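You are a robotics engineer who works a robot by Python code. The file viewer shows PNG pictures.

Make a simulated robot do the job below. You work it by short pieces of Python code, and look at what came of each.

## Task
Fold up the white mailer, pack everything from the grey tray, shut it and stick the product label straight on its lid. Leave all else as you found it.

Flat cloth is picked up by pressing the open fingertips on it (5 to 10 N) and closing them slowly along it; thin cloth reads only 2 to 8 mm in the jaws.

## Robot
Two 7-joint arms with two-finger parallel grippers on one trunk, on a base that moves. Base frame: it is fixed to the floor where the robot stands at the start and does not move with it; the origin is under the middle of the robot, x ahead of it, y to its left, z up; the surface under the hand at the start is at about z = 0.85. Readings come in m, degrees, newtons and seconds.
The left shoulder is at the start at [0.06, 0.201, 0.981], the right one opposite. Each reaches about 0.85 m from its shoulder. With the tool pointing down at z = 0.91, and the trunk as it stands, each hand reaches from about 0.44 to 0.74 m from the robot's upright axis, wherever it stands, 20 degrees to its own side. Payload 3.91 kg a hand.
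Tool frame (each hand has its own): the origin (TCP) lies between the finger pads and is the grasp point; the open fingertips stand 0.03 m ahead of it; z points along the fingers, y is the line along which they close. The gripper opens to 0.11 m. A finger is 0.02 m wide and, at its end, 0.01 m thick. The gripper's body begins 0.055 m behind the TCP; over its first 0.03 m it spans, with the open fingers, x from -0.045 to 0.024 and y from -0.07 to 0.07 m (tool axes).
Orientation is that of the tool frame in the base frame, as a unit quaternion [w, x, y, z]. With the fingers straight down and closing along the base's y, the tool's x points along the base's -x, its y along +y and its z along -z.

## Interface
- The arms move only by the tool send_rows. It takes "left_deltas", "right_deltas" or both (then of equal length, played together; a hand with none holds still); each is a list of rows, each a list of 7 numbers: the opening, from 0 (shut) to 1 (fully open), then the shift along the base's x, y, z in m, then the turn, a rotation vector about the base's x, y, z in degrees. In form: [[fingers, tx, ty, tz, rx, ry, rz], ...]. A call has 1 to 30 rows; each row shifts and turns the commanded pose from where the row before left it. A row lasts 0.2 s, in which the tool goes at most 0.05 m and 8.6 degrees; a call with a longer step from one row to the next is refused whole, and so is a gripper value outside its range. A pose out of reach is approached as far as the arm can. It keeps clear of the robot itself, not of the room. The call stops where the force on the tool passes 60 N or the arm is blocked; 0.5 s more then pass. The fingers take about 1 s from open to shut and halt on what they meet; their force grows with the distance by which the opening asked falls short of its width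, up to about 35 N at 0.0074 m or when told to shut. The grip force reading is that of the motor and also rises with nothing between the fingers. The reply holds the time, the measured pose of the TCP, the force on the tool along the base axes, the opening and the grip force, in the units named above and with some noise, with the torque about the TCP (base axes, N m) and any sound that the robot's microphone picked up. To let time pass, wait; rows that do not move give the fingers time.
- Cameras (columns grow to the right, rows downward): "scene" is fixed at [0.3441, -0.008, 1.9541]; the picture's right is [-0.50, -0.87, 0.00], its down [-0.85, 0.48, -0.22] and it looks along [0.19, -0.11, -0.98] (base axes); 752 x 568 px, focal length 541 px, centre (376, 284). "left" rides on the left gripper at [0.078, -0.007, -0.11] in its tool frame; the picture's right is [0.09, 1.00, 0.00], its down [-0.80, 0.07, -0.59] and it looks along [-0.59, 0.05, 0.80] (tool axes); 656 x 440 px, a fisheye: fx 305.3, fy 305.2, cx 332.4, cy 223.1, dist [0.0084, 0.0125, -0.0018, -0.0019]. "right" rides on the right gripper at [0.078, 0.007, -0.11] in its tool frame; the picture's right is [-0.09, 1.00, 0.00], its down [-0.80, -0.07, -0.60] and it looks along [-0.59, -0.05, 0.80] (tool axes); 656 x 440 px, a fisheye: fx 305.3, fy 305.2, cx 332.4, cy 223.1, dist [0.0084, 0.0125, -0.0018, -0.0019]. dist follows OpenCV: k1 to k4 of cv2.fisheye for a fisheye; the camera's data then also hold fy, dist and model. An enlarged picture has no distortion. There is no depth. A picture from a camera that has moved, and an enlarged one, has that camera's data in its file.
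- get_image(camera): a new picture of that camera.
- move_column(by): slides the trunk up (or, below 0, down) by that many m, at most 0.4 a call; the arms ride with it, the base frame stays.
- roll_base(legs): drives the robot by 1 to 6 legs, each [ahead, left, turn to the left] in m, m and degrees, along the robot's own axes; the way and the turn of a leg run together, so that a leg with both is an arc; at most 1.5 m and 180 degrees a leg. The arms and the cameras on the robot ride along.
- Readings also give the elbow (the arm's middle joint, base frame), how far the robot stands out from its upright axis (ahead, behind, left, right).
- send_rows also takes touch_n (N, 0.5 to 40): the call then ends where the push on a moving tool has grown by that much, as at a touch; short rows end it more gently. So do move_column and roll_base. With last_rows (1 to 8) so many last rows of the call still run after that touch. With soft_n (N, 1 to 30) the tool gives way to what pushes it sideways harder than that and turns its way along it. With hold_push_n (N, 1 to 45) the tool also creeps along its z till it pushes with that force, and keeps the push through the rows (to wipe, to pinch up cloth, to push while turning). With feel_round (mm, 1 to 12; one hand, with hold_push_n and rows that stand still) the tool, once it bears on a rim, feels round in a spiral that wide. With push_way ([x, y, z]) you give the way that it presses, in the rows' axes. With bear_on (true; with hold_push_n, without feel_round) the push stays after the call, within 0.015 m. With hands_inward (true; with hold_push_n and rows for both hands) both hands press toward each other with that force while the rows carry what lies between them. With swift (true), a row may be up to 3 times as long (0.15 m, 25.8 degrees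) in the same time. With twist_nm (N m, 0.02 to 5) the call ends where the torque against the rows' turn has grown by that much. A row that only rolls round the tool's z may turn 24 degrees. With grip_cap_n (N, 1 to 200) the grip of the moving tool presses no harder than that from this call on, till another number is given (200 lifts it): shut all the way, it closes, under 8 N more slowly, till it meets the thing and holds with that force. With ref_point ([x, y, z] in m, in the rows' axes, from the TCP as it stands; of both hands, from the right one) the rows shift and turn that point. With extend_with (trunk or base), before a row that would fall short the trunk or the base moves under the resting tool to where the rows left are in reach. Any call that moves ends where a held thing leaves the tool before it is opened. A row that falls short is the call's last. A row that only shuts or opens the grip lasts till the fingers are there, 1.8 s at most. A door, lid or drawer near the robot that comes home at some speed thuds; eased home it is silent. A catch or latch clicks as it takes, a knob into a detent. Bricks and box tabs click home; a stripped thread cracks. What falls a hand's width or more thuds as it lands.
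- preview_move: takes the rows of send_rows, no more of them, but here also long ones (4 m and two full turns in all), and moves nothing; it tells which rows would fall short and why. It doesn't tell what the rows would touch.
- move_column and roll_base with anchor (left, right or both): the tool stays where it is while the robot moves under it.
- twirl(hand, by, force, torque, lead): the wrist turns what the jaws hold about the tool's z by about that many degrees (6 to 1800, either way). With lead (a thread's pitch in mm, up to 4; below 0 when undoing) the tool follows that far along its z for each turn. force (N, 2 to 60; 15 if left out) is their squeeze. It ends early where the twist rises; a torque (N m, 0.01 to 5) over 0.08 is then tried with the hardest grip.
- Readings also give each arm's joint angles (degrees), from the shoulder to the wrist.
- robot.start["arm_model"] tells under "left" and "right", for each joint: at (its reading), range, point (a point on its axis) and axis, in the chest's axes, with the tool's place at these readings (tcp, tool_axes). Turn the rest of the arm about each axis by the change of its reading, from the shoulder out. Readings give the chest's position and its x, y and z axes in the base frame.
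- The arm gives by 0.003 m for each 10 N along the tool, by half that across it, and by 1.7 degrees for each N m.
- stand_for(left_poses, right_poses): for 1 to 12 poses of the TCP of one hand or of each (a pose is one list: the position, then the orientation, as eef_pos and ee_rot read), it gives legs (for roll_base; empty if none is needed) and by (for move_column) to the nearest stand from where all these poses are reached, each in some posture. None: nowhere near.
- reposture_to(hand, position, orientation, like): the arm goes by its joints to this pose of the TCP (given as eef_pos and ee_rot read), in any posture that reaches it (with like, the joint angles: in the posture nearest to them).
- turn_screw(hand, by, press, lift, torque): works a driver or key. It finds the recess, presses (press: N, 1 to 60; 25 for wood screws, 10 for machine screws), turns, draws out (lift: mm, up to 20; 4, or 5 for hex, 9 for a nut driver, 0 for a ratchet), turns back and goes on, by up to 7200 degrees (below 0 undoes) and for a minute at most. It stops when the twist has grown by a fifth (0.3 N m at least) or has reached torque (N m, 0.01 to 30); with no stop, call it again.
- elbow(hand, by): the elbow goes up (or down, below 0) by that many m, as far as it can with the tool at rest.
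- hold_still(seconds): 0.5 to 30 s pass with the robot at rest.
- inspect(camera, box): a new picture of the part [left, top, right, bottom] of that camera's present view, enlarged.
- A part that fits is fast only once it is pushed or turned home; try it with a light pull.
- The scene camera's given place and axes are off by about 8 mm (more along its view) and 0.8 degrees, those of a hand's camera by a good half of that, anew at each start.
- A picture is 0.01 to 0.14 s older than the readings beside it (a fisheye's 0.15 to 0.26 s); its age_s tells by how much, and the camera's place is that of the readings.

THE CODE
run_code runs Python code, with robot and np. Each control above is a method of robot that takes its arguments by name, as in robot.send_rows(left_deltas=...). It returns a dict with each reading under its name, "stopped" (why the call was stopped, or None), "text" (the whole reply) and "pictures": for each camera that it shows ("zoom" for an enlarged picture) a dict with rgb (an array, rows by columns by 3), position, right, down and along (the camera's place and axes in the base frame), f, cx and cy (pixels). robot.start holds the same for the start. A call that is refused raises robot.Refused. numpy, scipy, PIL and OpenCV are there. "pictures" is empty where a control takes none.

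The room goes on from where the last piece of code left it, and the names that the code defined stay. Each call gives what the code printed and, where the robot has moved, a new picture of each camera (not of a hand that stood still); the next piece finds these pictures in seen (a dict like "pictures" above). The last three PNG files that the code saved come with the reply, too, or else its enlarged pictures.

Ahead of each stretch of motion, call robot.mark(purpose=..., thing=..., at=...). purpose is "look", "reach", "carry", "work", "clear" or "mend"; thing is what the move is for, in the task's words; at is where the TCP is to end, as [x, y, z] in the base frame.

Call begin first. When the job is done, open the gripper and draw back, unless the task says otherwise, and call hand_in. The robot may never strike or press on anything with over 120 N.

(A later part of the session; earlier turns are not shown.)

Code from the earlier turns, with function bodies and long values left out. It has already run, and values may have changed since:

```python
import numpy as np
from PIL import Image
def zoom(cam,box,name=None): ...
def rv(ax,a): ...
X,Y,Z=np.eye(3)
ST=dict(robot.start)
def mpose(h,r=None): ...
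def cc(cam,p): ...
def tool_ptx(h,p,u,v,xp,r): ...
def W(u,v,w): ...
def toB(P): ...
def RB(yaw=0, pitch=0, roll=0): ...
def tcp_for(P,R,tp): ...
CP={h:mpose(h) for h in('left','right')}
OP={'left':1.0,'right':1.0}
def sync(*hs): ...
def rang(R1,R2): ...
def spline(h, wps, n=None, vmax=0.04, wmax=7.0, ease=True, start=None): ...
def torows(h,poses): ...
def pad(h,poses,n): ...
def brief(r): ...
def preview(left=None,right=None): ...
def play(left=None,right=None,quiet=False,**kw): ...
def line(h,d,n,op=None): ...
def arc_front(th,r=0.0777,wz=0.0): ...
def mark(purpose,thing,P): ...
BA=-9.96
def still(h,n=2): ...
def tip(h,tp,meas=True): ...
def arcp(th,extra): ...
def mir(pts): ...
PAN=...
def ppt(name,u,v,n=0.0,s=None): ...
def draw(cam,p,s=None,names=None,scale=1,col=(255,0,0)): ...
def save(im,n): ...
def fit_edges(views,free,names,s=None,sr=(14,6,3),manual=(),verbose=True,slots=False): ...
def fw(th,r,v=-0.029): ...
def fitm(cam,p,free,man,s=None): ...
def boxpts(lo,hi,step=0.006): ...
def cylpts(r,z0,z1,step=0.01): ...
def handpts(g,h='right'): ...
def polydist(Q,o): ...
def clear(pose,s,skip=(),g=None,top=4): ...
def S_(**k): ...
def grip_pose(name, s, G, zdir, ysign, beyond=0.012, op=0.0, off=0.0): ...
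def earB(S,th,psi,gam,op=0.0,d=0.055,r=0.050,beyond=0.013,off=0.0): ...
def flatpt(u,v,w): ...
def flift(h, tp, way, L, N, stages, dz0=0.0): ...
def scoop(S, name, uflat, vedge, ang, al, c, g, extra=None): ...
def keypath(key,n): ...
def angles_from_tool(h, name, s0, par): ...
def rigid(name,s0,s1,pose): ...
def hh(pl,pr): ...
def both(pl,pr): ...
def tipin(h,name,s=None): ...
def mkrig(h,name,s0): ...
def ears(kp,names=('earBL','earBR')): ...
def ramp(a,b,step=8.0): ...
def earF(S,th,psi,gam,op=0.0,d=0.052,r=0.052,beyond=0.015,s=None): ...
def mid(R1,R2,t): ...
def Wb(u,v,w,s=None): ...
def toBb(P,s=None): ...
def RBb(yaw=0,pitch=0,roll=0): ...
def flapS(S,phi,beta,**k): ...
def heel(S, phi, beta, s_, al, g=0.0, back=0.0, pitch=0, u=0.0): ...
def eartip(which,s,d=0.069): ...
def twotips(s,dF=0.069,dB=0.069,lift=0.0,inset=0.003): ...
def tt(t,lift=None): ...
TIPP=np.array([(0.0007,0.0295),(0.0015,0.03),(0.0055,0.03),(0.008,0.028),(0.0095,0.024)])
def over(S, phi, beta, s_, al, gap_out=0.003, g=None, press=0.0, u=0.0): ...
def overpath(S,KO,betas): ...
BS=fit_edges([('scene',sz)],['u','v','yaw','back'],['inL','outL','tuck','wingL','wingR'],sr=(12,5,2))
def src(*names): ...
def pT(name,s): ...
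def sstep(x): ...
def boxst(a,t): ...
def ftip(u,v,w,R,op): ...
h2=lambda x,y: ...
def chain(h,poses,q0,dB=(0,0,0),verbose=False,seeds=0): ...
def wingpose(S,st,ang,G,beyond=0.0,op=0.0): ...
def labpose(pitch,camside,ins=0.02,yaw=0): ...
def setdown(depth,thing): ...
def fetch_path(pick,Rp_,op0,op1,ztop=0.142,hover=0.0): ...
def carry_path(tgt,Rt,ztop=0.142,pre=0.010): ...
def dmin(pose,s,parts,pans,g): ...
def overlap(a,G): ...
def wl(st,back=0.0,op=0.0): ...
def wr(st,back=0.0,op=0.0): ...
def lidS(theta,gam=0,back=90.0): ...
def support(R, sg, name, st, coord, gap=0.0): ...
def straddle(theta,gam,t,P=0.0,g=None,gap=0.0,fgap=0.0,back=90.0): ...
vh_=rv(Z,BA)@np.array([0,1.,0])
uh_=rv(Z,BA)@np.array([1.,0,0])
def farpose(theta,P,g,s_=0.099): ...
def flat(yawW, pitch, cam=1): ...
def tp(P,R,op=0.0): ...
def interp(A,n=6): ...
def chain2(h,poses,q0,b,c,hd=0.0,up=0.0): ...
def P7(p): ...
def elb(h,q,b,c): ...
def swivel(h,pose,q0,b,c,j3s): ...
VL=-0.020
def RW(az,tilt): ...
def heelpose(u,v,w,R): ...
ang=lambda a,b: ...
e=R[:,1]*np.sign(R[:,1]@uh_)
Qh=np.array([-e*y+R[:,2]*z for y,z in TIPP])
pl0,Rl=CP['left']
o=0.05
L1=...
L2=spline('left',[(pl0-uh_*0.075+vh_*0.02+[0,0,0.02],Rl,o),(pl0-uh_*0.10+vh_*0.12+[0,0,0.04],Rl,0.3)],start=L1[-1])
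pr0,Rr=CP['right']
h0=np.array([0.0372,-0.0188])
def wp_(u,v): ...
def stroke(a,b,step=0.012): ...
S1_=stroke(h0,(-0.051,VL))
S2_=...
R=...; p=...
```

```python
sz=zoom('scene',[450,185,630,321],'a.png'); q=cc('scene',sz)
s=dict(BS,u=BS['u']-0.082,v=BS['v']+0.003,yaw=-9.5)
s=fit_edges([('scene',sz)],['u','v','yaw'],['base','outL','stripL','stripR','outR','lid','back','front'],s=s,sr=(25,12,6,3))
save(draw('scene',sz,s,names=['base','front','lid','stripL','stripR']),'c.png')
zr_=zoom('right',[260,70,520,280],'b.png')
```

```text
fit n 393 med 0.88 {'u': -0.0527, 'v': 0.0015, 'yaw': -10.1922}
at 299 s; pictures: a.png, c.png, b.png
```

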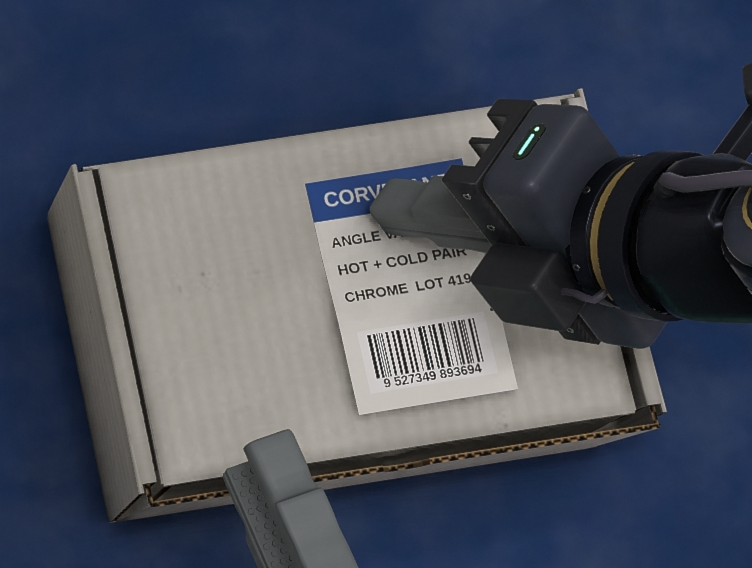

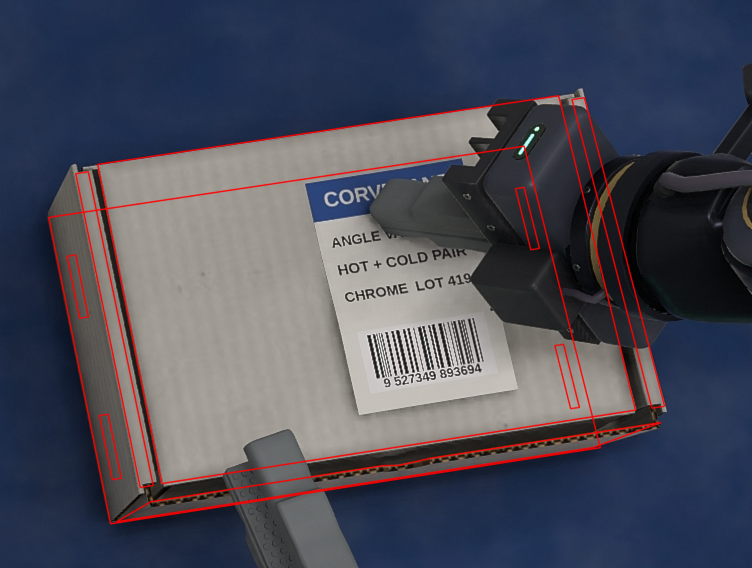

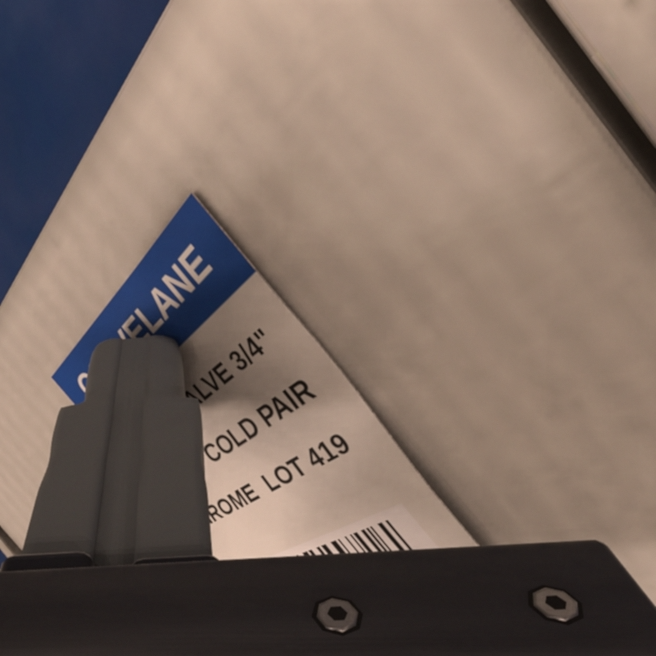

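```python
BS.update(u=-0.0527,v=0.0015,yaw=-10.19)
print(BS)
print(CP)
print(ST.keys() if hasattr(ST,'keys') else ST)
zoom('scene',[450,185,630,321],'z1.png')
```

```text
{'u': -0.0527, 'v': 0.0015, 'yaw': -10.19, 'w': 0.0018, 'front': 86.5, 'back': 90.0, 'lid': 91.5, 'tuck': 88, 'earFL': 90, 'earBL': 90, 'wingL': 90, 'outL': 90, 'stripL': 90, 'inL': 90, 'earFR': 90, 'earBR': 90, 'wingR': 89, 'outR': 90, 'stripR': 90, 'inR': 90, 'tilt': 0.0}
{'left': (array([ 0.3746, -0.3175,  0.9919]), array([[ 0.1794,  0.0693,  0.9813],
       [ 0.9838, -0.0103, -0.1791],
       [-0.0023,  0.9975, -0.0701]])), 'right': (array([ 0.4571, -0.4651,  0.9568]), array([[ 0.4195, -0.7391,  0.5271],
       [-0.9078, -0.3411,  0.2441],
       [-0.0006, -0.5809, -0.814 ]]))}
dict_keys(['stopped', 'text', 't', 'left_eef_pos', 'left_ee_rot', 'left_contact_force', 'left_wrist_torque', 'left_gripper_width', 'left_finger_force', 'left_joint angles', 'left_elbow', 'right_eef_pos', 'right_ee_rot', 'right_contact_force', 'right_wrist_torque', 'right_gripper_width', 'right_finger_force', 'right_joint angles', 'right_elbow', 'trunk travel left (down, up)', 'robot x, y, heading', 'stands out', 'chest position', 'chest axes', 'pictures', 'arm_model', "left joints allow a turn about the tool's z of", "right joints allow a turn about the tool's z of", 'stopped in row 6 (left hand)', 'left_mean force', 'left_still pressing with', 'right_mean force', 'stopped in row 8 (right hand)', 'stopped in row 4 (right hand)', 'heard', 'right_still pressing with', 'a touch in row 3; it went on from row 4', 'stopped in row 4 (left hand)', 'stopped in row 5 (left hand)'])
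at 299 s; pictures: z1.png
```

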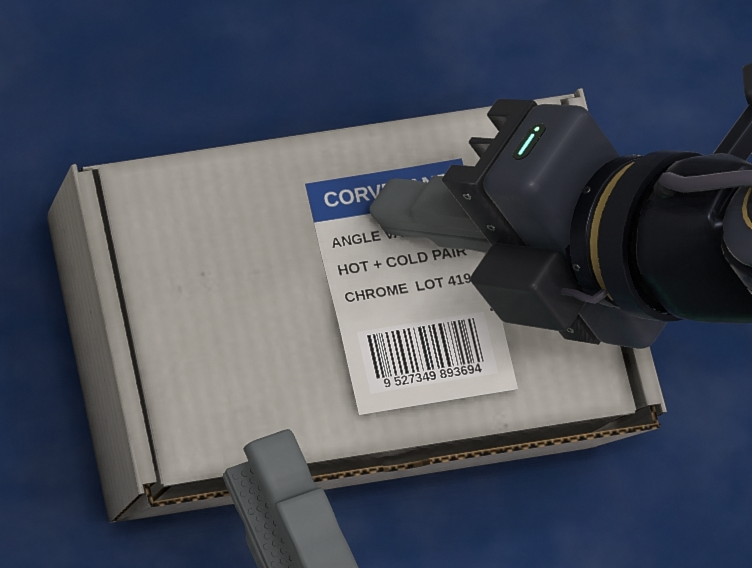

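```python
g=robot.get_image(camera='scene'); Image.fromarray(g['pictures']['scene']['rgb']).save('a.png')
g=robot.get_image(camera='left'); Image.fromarray(g['pictures']['left']['rgb']).save('b.png')
g=robot.get_image(camera='right'); Image.fromarray(g['pictures']['right']['rgb']).save('c.png')
print(g['text'])
pm,Rm=mpose('right'); print(toBb(pm), toBb(CP['right'][0]))
print('heel',toBb(pm+Qh[Qh[:,2].argmin()]))
print(TIPP); print(uh_,vh_)
print(ST['text'])
```

```text
taken
[ 0.0252 -0.0279  0.1097] [ 0.0224 -0.0279  0.1068]
heel [ 0.0343 -0.0188  0.0821]
[[0.0007 0.0295]
 [0.0015 0.03  ]
 [0.0055 0.03  ]
 [0.008  0.028 ]
 [0.0095 0.024 ]]
[ 0.9849 -0.173   0.    ] [0.173  0.9849 0.    ]
t: 0.0
left_eef_pos: [0.3738, -0.0506, 1.1379]
left_ee_rot: [-0.001, 0.0, 1.0, 0.001]
left_contact_force: [-0.7, 0.0, -0.6]
left_wrist_torque: [0.03, 0.0, 0.0]
left_gripper_width: 0.1097
left_finger_force: 0.2
left_joint angles: [-50.3, 29.7, -2.1, 67.6, -12.2, 97.8, 48.2]
left_elbow: [0.1683, 0.179, 1.3016]
right_eef_pos: [0.2912, -0.4141, 1.0671]
right_ee_rot: [-0.001, 0.0, 1.0, 0.001]
right_contact_force: [-0.7, -0.7, -0.4]
right_wrist_torque: [0.03, -0.05, 0.02]
right_gripper_width: 0.1099
right_finger_force: 0.1
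right_joint angles: [25.6, -10.6, 1.8, 98.0, -18.0, 84.6, -23.3]
right_elbow: [0.0045, -0.2939, 1.3021]
trunk travel left (down, up): [-0.425, 0.165]
robot x, y, heading: [-0.0002, -0.0006, -0.1]
stands out: [0.427, 0.287, 0.298, 0.484]
chest position: [0.0013, -0.0002, 0.9803]
chest axes: [[1.0, 0.0, -0.0011], [0.0, 1.0, 0.001], [0.0011, -0.001, 1.0]]
at 299 s; pictures: a.png, b.png, c.png
```

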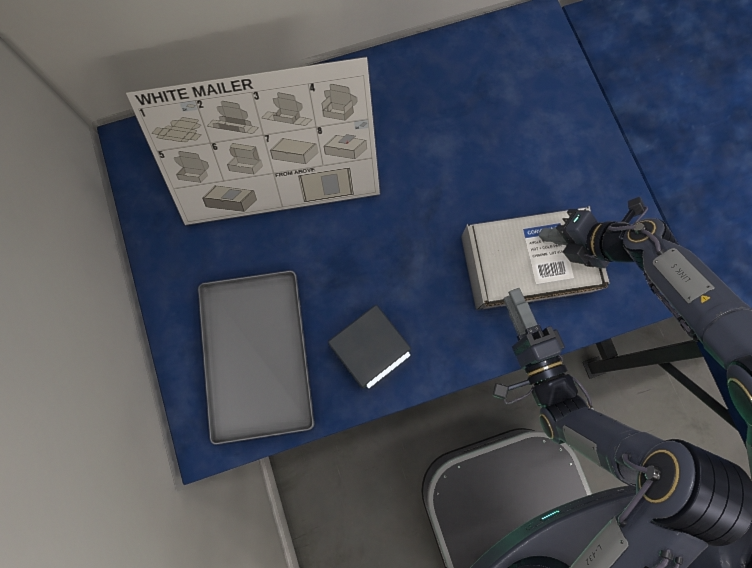

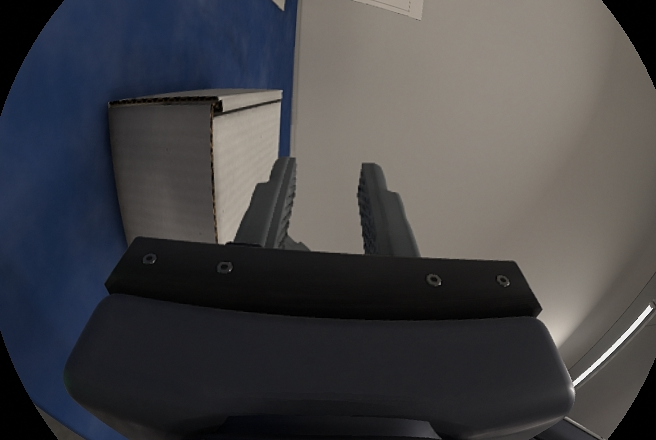

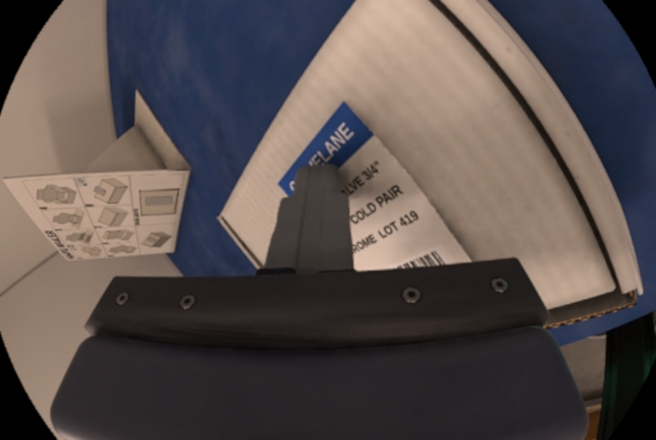

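```python
zoom('scene',[170,150,390,230],'z1.png')
zoom('scene',[260,70,390,170],'z2.png')
Rw=CP['right'][1]
def hp(u,v,w): return (Wb(u,v,w)-Qh[Qh[:,2].argmin()],Rw,0.0)
print(toBb(hp(0.034,-0.019,0.082)[0]), toBb(heelpose(0.034,-0.019,0.082,Rw)[0]))
for u in (-0.003,-0.041):
    for v in (-0.046,-0.02,0.006):
        print(u,v,clear(hp(u,v,0.080),BS,top=4), hh((CP['left'][0],CP['left'][1],OP['left']),hp(u,v,0.08)))
preview(right=[hp(0.034,-0.019,0.088),hp(-0.003,-0.02,0.088),hp(-0.003,-0.02,0.078),hp(-0.041,-0.02,0.088),hp(-0.041,-0.02,0.076)])
```

```text
[ 0.0249 -0.0282  0.1096] [ 0.0248 -0.0282  0.1096]
-0.003 -0.046 fp-lid -1 fm-lid 4 body-stripR 38 body-inR 38 109
-0.003 -0.02 fp-lid -1 fm-lid 4 body-front 39 body-inR 41 85
-0.003 0.006 fp-lid -1 fm-lid 4 body-front 39 body-lid 42 60
-0.041 -0.046 fp-lid -0 fm-lid 5 fp-tuck 19 fp-front 24 82
-0.041 -0.02 fp-lid -0 fm-lid 5 fp-tuck 19 fp-front 24 63
-0.041 0.006 fp-lid -0 fm-lid 5 fp-tuck 19 fp-front 26 45
preview 5 every row is in reach
at 299 s; pictures: scene, z1.png, z2.png
```

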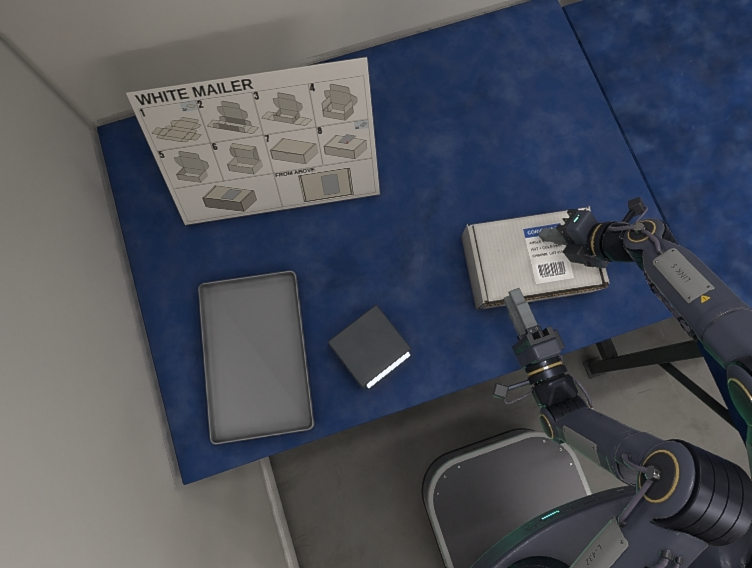

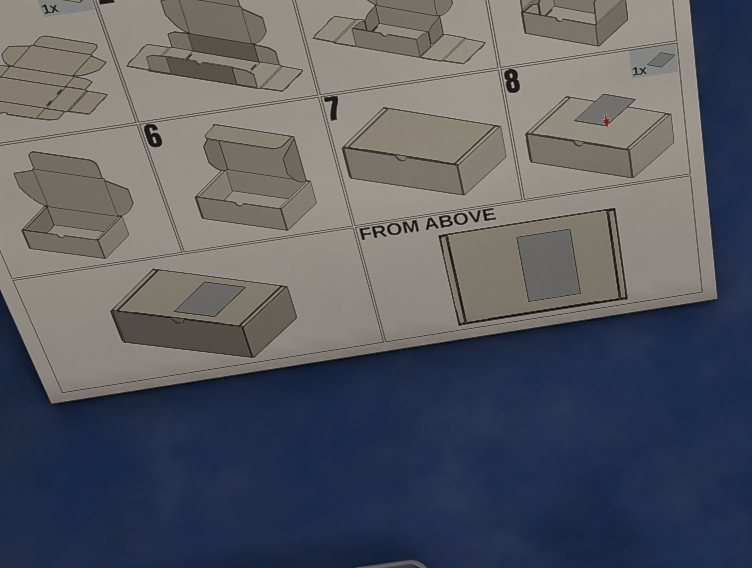

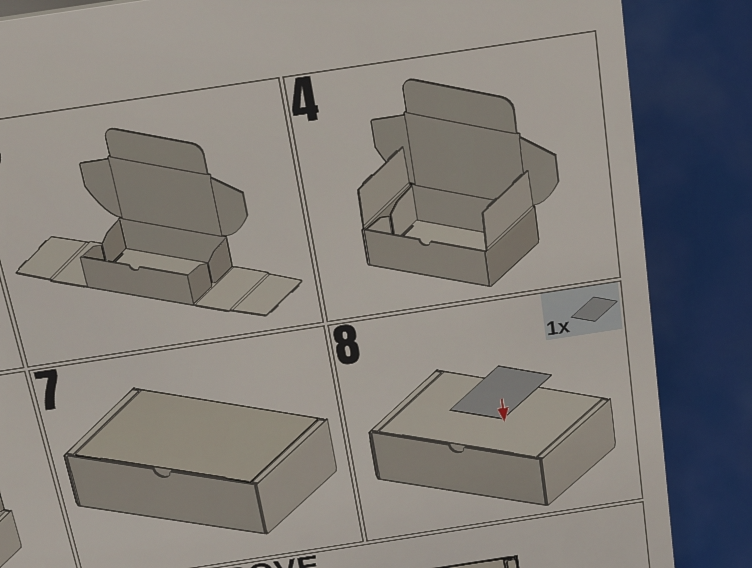

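```python
tgt=hp(-0.003,-0.020,0.0815)
mark('work','product label',tgt[0])
P_=spline('right',[hp(0.031,-0.0195,0.088),hp(0.014,-0.020,0.091),hp(-0.001,-0.020,0.087),tgt],n=5)
r=play(right=P_)
pm,Rm=mpose('right',r); print('heel',toBb(pm+Qh[Qh[:,2].argmin()]))
if not r['stopped']:
    r=play(right=still('right',7),hold_push_n=10,push_way=[0,0,-1])
    pm,Rm=mpose('right',r); print('heel',toBb(pm+Qh[Qh[:,2].argmin()])); print(r['text'])
zoom('scene',[450,185,630,321],'z1.png')
```

```text
t 300.5 stopped None
 left B[-0.1451  0.1023  0.1425] F[-0.2  0.3  0.8] w 0.0328 g 0.1 err [-2.7  1.3  0.6] 0.6deg
 right B[-0.07   -0.0233  0.1087] F[-0.   0.2  1.5] w 0.0000 g 26.8 err [-0.3  1.8 -0.4] 0.4deg 
  >> right joints allow a turn about the tool's z of: [90.0, -200.0]
heel [-0.0036 -0.0183  0.0811]
t 302.1 stopped None
 left B[-0.1455  0.1025  0.1426] F[ 0.3  0.1 -1.3] w 0.0328 g 0.1 err [-3.2  1.4  0.7] 0.5deg
 right B[-0.0705 -0.0235  0.1072] F[-2.6 -0.4 10.7] w 0.0000 g 26.9 err [-0.7  1.5 -1.9] 0.3deg 
  >> right joints allow a turn about the tool's z of: [100.0, -200.0]
heel [-0.004  -0.0186  0.0796]
t: 302.1
left_eef_pos: [0.3717, -0.3156, 0.9926]
left_ee_rot: [0.522, 0.559, 0.471, 0.439]
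left_contact_force: [0.3, 0.0, -1.3]
left_mean force: [-0.04, -0.11, 0.01]
left_wrist_torque: [-0.02, 0.03, 0.0]
left_gripper_width: 0.0328
left_finger_force: 0.1
left_joint angles: [-53.6, 73.4, -26.5, 112.4, -137.4, 71.2, 90.9]
left_elbow: [0.0924, -0.2734, 1.3111]
right_eef_pos: [0.4238, -0.4527, 0.9572]
right_ee_rot: [-0.255, 0.802, -0.514, 0.164]
right_contact_force: [-2.6, 0.0, 10.7]
right_mean force: [-1.3, 0.62, 8.93]
right_wrist_torque: [0.08, -0.04, 0.01]
right_gripper_width: 0.0
right_finger_force: 26.9
right_joint angles: [-26.6, 55.0, -39.7, 91.1, -104.9, -30.0, -5.5]
right_elbow: [0.119, -0.4199, 1.3552]
right joints allow a turn about the tool's z of: [100.0, -200.0]
trunk travel left (down, up): [-0.574, 0.016]
robot x, y, heading: [-0.1559, -0.2144, -10.7]
stands out: [0.639, 0.287, 0.298, 0.296]
chest position: [-0.1535, -0.2168, 1.1297]
chest axes: [[0.983, -0.1835, -0.0013], [0.1835, 0.983, 0.0004], [0.0012, -0.0007, 1.0]]
at 302 s; pictures: scene, right, z1.png
```

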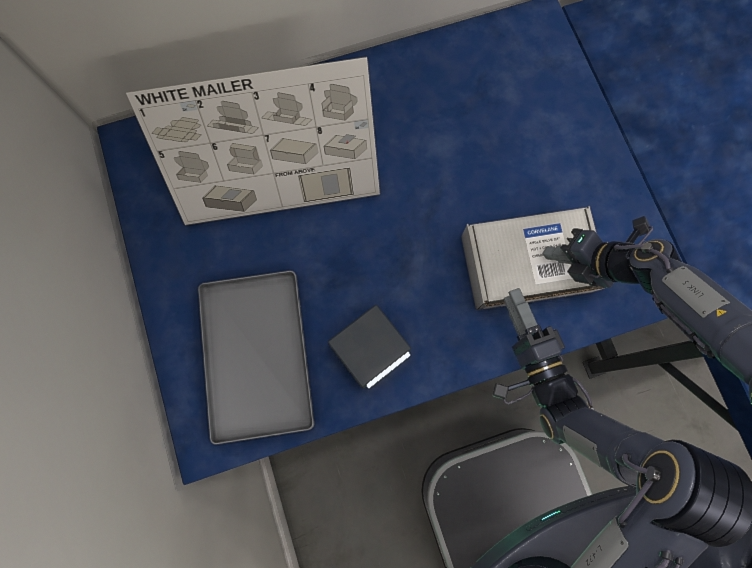

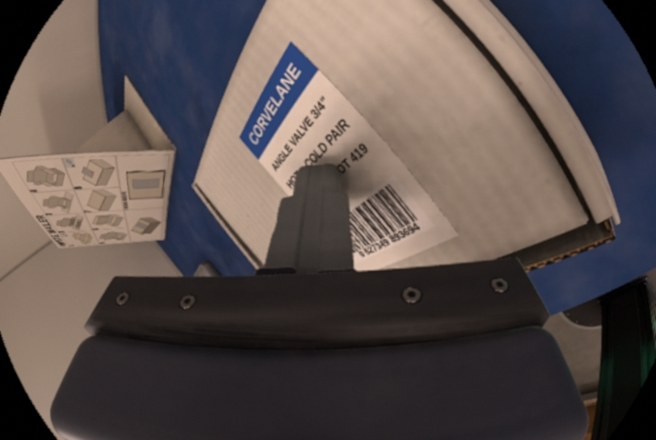

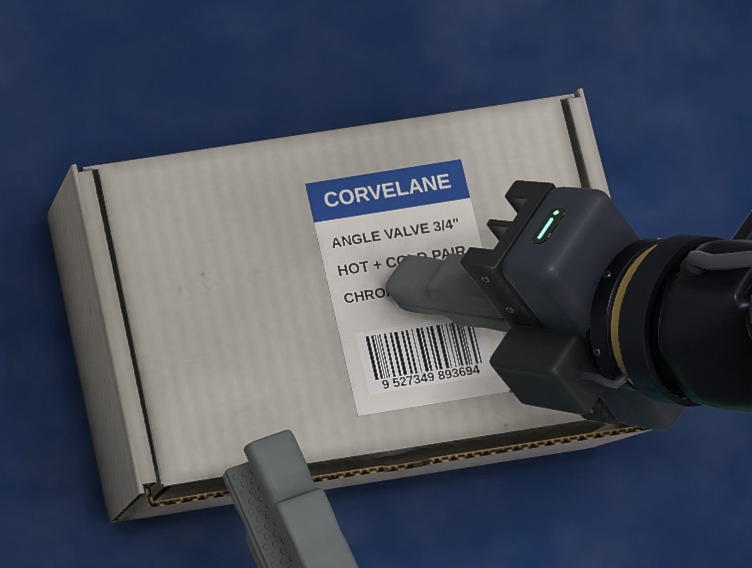

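```python
sync('right'); CP['right']=(CP['right'][0]-np.array([0,0,0.002]),Rw)
tgt=hp(-0.042,-0.0215,0.0795)
mark('work','product label',tgt[0])
P_=spline('right',[hp(-0.006,-0.020,0.086),hp(-0.023,-0.021,0.089),hp(-0.040,-0.0215,0.085),tgt],n=5)
r=play(right=P_)
pm,Rm=mpose('right',r); print('heel',toBb(pm+Qh[Qh[:,2].argmin()]))
if not r['stopped']:
    r=play(right=still('right',8),hold_push_n=10,push_way=[0,0,-1])
    pm,Rm=mpose('right',r); print('heel',toBb(pm+Qh[Qh[:,2].argmin()])); print(r.get('right_mean force'))
zoom('scene',[450,185,630,321],'z1.png')
```

```text
t 303.4 stopped None
 left B[-0.1453  0.1022  0.1426] F[-0.9 -0.2  0.3] w 0.0328 g 0.1 err [-2.9  1.1  0.7] 0.5deg
 right B[-0.1064 -0.0211  0.1078] F[1.7 0.4 2.8] w 0.0000 g 27.4 err [ 2.  -1.5  0.7] 0.4deg 
  >> right joints allow a turn about the tool's z of: [180.0, -200.0]
heel [-0.0398 -0.0226  0.0802]
t 305.1 stopped None
 left B[-0.1454  0.1024  0.1424] F[ 0.2 -0.1  0.7] w 0.0328 g 0.1 err [-3.   1.3  0.5] 0.5deg
 right B[-0.1065 -0.0211  0.1073] F[-1.8  0.3  9.9] w 0.0000 g 26.7 err [ 1.9 -1.5  0.2] 0.2deg 
  >> right joints allow a turn about the tool's z of: [180.0, -200.0]
heel [-0.0399 -0.0227  0.0797]
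[-0.6, 0.06, 8.78]
at 305 s; pictures: scene, right, z1.png
```

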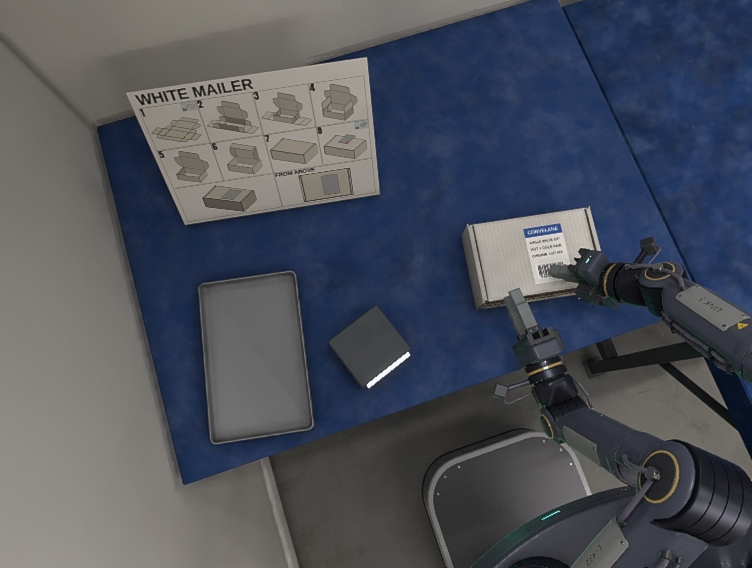

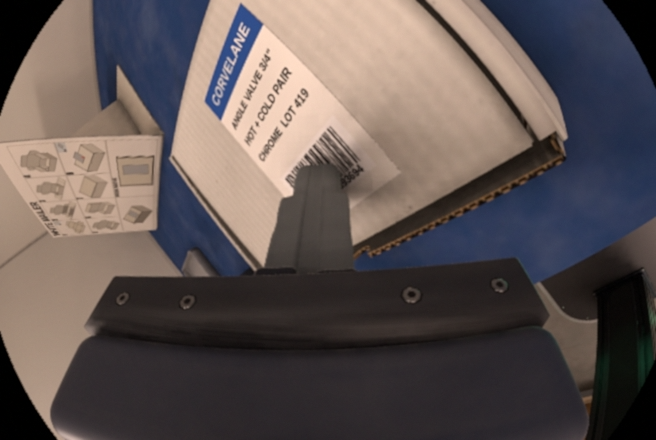

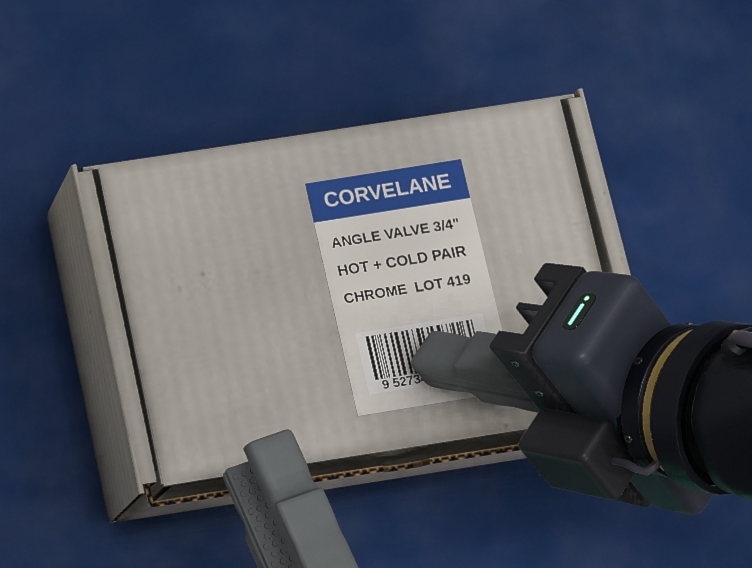

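```python
sync('right'); CP['right']=(CP['right'][0],Rw)
h0=toBb(CP['right'][0]+Qh[Qh[:,2].argmin()]); print(h0)
wz=lambda u: h0[2]+0.0015+0.022*(u-h0[0])
pts=[(-0.047,-0.006),(-0.040,0.005),(0.0,0.005),(0.035,0.005),(0.042,-0.004),(0.042,-0.035),(0.035,-0.044),(0.0,-0.044),(-0.047,-0.044)]
wps=[hp(u,v,wz(u)) for u,v in pts]
P_=spline('right',wps,vmax=0.012)
print(len(P_))
first=[(CP['right'][0]+np.array([0,0,0.0015]),Rw,0.0)]
P_=first+spline('right',wps,vmax=0.012,start=first[0])
print(len(P_)); print(min(hh((CP['left'][0],CP['left'][1],OP['left']),p) for p in P_))
ok=preview(right=P_)
if ok and len(P_)<=30:
    mark('work','product label',P_[-1][0])
    r=play(right=P_,hold_push_n=4,push_way=[0,0,-1])
    pm,Rm=mpose('right',r); print('heel',toBb(pm+Qh[Qh[:,2].argmin()]))
zoom('scene',[450,185,630,321],'z1.png')
```

```text
[-0.0399 -0.0227  0.0797]
25
26
47
preview 26 every row is in reach
t 310.7 stopped None
 left B[-0.1432  0.1009  0.1437] F[-0.2  0.4 -0.6] w 0.0328 g 0.0 err [-0.8 -0.2  1.8] 0.5deg
 right B[-0.1171 -0.0408  0.1073] F[ 3.5 -1.8  3.7] w 0.0000 g 27.0 err [ 0.2  0.1 -1.3] 0.4deg 
  >> right joints allow a turn about the tool's z of: [190.0, -200.0]
heel [-0.0468 -0.0438  0.0797]
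at 311 s; pictures: scene, right, z1.png
```

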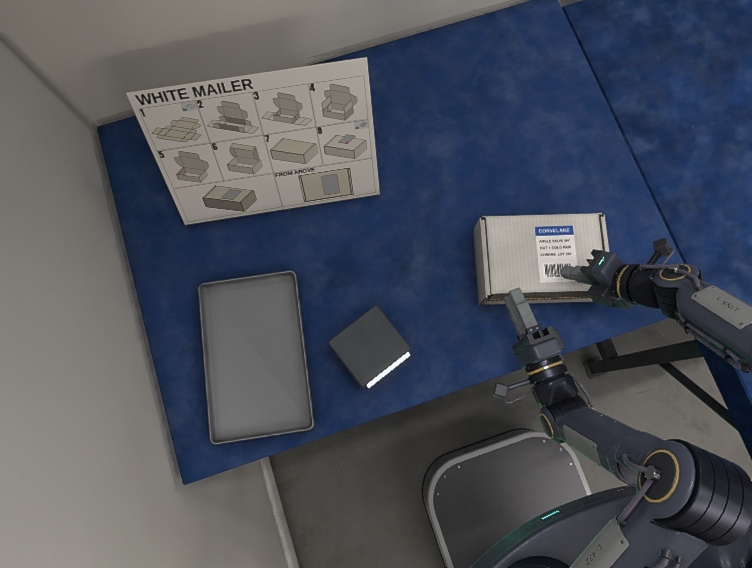

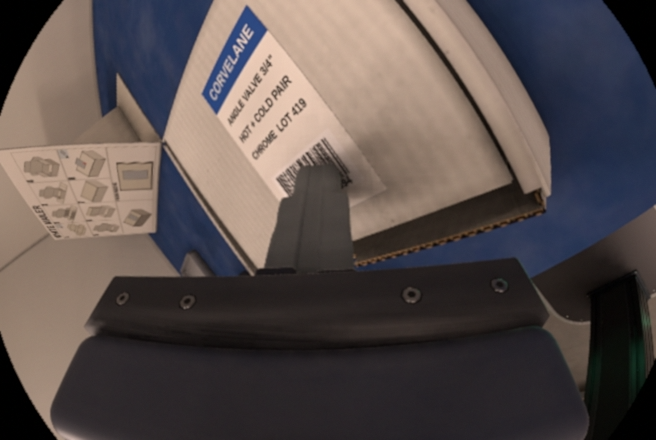

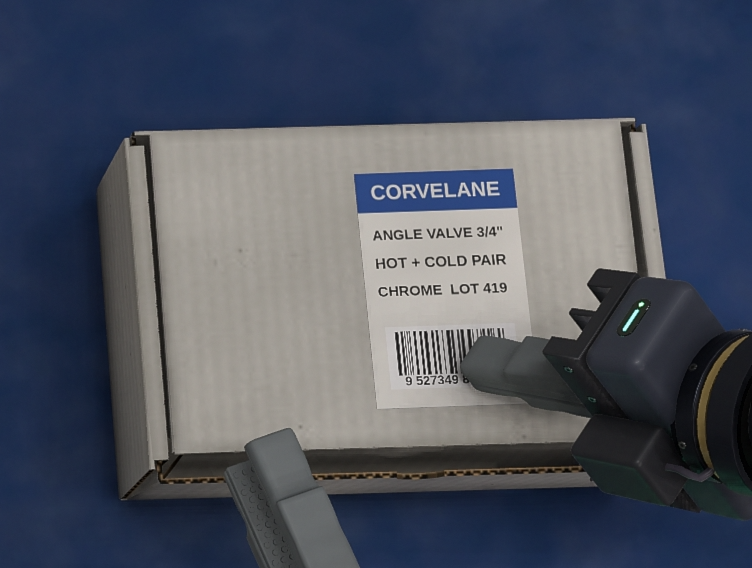

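```python
print(list(PAN.keys()))
for k in ['base','front','back','lid','tuck','earFL','outL','inL','wingL']:
    if k in PAN: print(k,PAN[k][:3],np.round(np.array(PAN[k][3]),4).tolist())
sz=zoom('scene',[460,190,630,318],'z1.png')
zl=robot.get_image(camera='left')['pictures']['left']; Image.fromarray(zl['rgb']).save('b.png')
zr=zoom('right',[340,90,580,290],'z3.png')
```

```text
['base', 'front', 'back', 'lid', 'tuck', 'earFL', 'earBL', 'wingL', 'outL', 'stripL', 'inL', 'earFR', 'earBR', 'wingR', 'outR', 'stripR', 'inR']
base (None, None, None) [[-0.0802, 0.1245], [0.0802, 0.1245], [0.0802, -0.1245], [-0.0802, -0.1245]]
front ('base', (-0.0802, 0), (0, 1, 0)) [[-0.0802, 0.121], [-0.1578, 0.121], [-0.1578, 0.011], [-0.147, 0.0], [-0.1578, -0.011], [-0.1578, -0.121], [-0.0802, -0.121]]
back ('base', (0.0802, 0), (0, -1, 0)) [[0.0802, 0.121], [0.158, 0.121], [0.158, -0.121], [0.0802, -0.121]]
lid ('back', (0.158, 0), (0, -1, 0)) [[0.158, 0.113], [0.3142, 0.113], [0.3142, -0.113], [0.158, -0.113]]
tuck ('lid', (0.3142, 0), (0, -1, 0)) [[0.3142, 0.108], [0.364, 0.108], [0.38, 0.1015], [0.3863, 0.086], [0.3863, -0.086], [0.38, -0.1015], [0.364, -0.108], [0.3142, -0.108]]
earFL ('front', (0, 0.121), (1, 0, 0)) [[-0.0815, 0.121], [-0.083, 0.192], [-0.087, 0.196], [-0.14, 0.196], [-0.1525, 0.171], [-0.156, 0.121]]
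outL ('base', (0, 0.1245), (1, 0, 0)) [[-0.081, 0.1245], [-0.081, 0.2033], [0.081, 0.2033], [0.081, 0.1245]]
inL ('stripL', (0, 0.2094), (1, 0, 0)) [[-0.077, 0.2094], [-0.0735, 0.2858], [-0.057, 0.2858], [-0.055, 0.289], [-0.029, 0.289], [-0.027, 0.2858], [0.027, 0.2858], [0.029, 0.289], [0.055, 0.289], [0.057, 0.2858], [0.0735, 0.2858], [0.077, 0.2094]]
wingL ('lid', (0, 0.113), (1, 0, 0)) [[0.1615, 0.113], [0.163, 0.124], [0.169, 0.136], [0.179, 0.148], [0.191, 0.159], [0.207, 0.171], [0.227, 0.182], [0.283, 0.182], [0.307, 0.113]]
at 311 s; pictures: z1.png, b.png, z3.png
```

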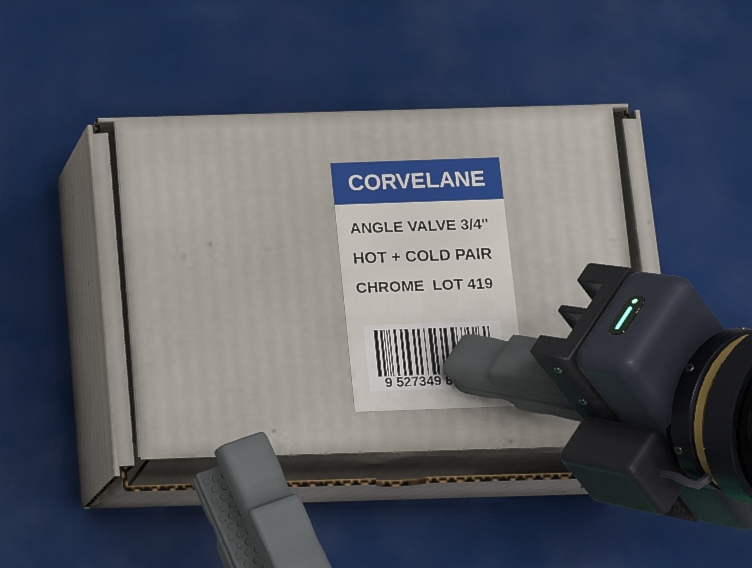

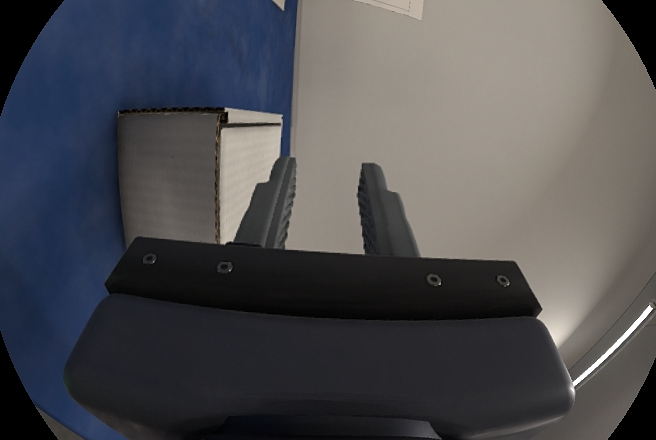

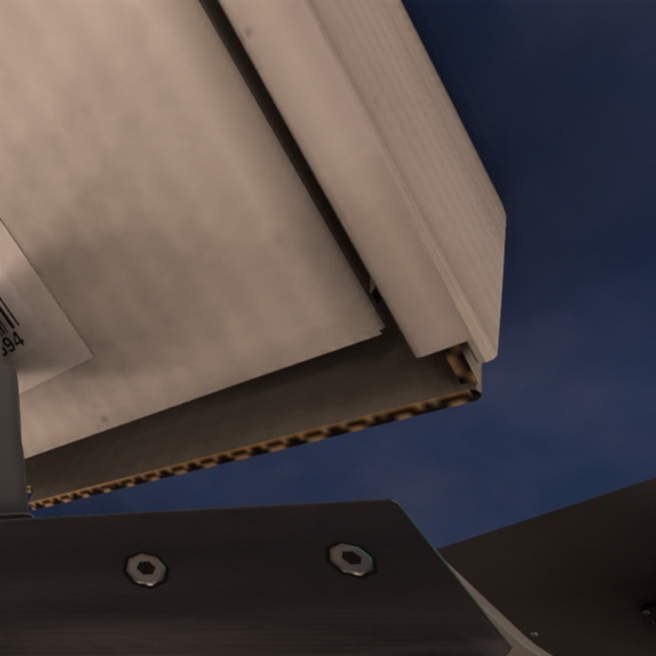

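```python
s=dict(BS); s.update(u=-0.055,v=-0.021,yaw=-16.5,back=87.5)
s=fit_edges([('scene',sz)],['u','v','yaw','back'],['lid','outL','outR','stripL','stripR','base'],s=s,sr=(20,8,4))
im=draw('scene',sz,s,names=['lid','front','back','outL','stripL','stripR','outR'],scale=2); save(im,'a.png')
print(s)
z2=zoom('scene',[468,278,508,308],'z2.png')
z3=zoom('scene',[472,208,502,231],'z3.png')
```

```text
fit n 271 med 1.56 {'u': -0.0605, 'v': -0.0131, 'yaw': -17.7328, 'back': 88.095}
{'u': np.float64(-0.06046965079932256), 'v': np.float64(-0.01307199098119866), 'yaw': np.float64(-17.732818038794672), 'w': 0.0018, 'front': 86.5, 'back': np.float64(88.09496466083615), 'lid': 91.5, 'tuck': 88, 'earFL': 90, 'earBL': 90, 'wingL': 90, 'outL': 90, 'stripL': 90, 'inL': 90, 'earFR': 90, 'earBR': 90, 'wingR': 89, 'outR': 90, 'stripR': 90, 'inR': 90, 'tilt': 0.0}
at 311 s; pictures: a.png, z2.png, z3.png
```

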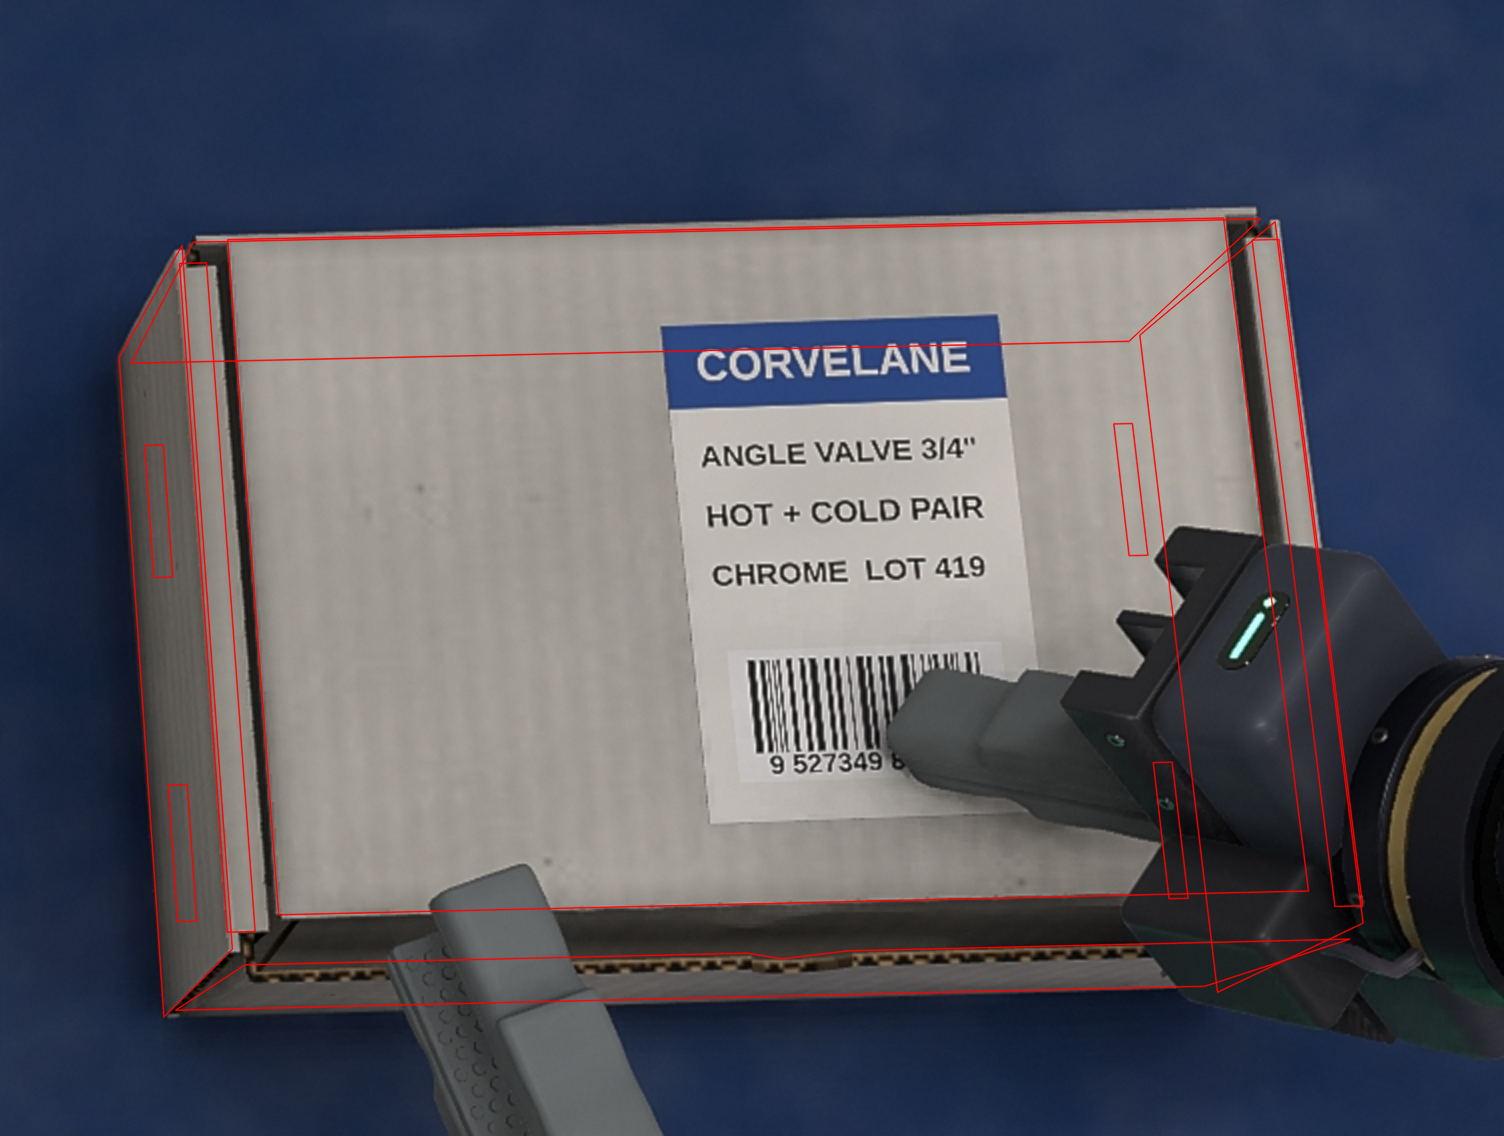

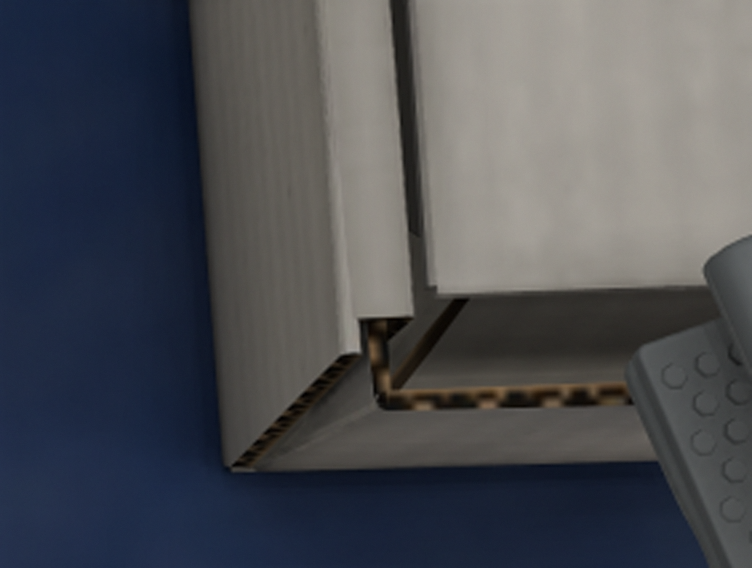

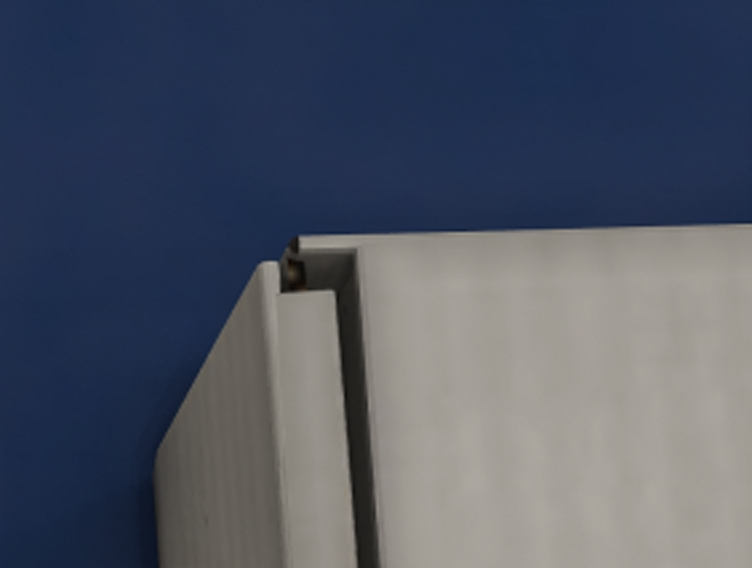

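```python
BS.update({k:float(s[k]) for k in ('u','v','yaw','back')})
sync('right'); CP['right']=(CP['right'][0],Rw)
pr=toB(CP['right'][0]); pl=toB(CP['left'][0]); Rl=CP['left'][1]; print(pr,pl)
PR=spline('right',[(W(*(pr+[0,-0.002,0.025])),Rw,0.0),(W(*(pr+[-0.01,-0.04,0.085])),Rw,0.45),(W(*(pr+[-0.02,-0.09,0.13])),Rw,1.0)],n=8)
PL=spline('left',[(W(*(pl+[-0.015,0.02,0.045])),Rl,0.5),(W(*(pl+[-0.04,0.07,0.10])),Rl,1.0)],n=len(PR))
print(len(PR),len(PL))
for a,b in zip(PL,PR): print(clear(a,BS,top=2),'|',clear(b,BS,top=2),'|',hh(a,b))
preview(PL,PR)
```

```text
[-0.1171 -0.0408  0.1073] [-0.1424  0.1011  0.1419]
8 8
fm-front 40 fm-lid 40 | fp-lid 8 fm-lid 13 | 80
fm-front 52 fm-lid 54 | fp-lid 29 fm-lid 35 | 91
fm-front 66 fm-lid 69 | fp-lid 49 fp-tuck 54 | 113
fm-front 79 fm-outL 81 | fp-lid 64 fp-tuck 66 | 140
fm-front 90 fm-outL 92 | fp-inR 76 fp-stripR 76 | 167
fm-front 101 fm-outL 102 | fp-outR 86 fp-stripR 86 | 196
fm-front 109 fm-outL 110 | fp-outR 95 fp-stripR 95 | 221
fm-front 113 fm-outL 114 | fp-outR 99 fp-stripR 99 | 234
preview 8 every row is in reach
at 311 s; pictures: scene
```

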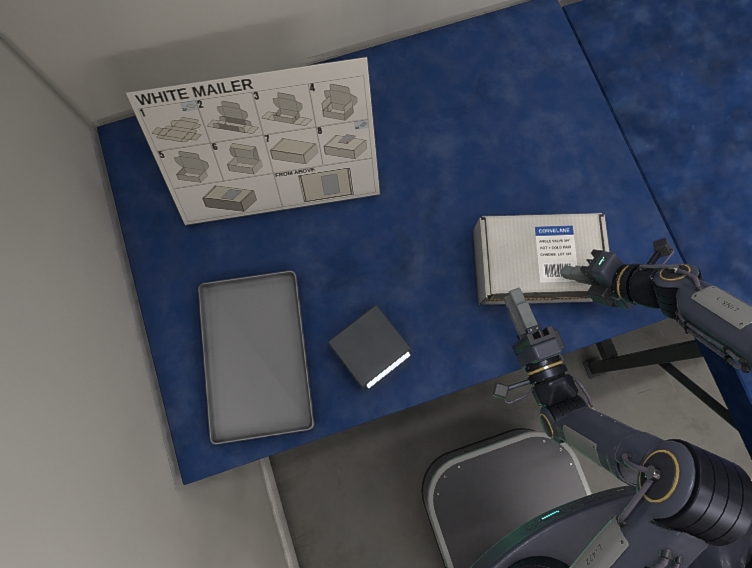

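```python
mark('clear','white mailer',PR[-1][0])
r=play(PL,PR)
sz=zoom('scene',[460,190,630,318],'z1.png')
```

```text
t 313.4 stopped None
 left B[-0.1841  0.1696  0.2438] F[0.8 0.5 0.3] w 0.1099 g 0.0 err [-1.7 -1.5  1.9] 0.4deg
 right B[-0.1387 -0.13    0.2354] F[0.3 0.4 0.9] w 0.1100 g 0.0 err [-1.6  0.8 -1.9] 0.5deg 
  >> left joints allow a turn about the tool's z of: [130.0, -140.0] | right joints allow a turn about the tool's z of: [180.0, -200.0]
at 313 s; pictures: scene, right, left, z1.png
```

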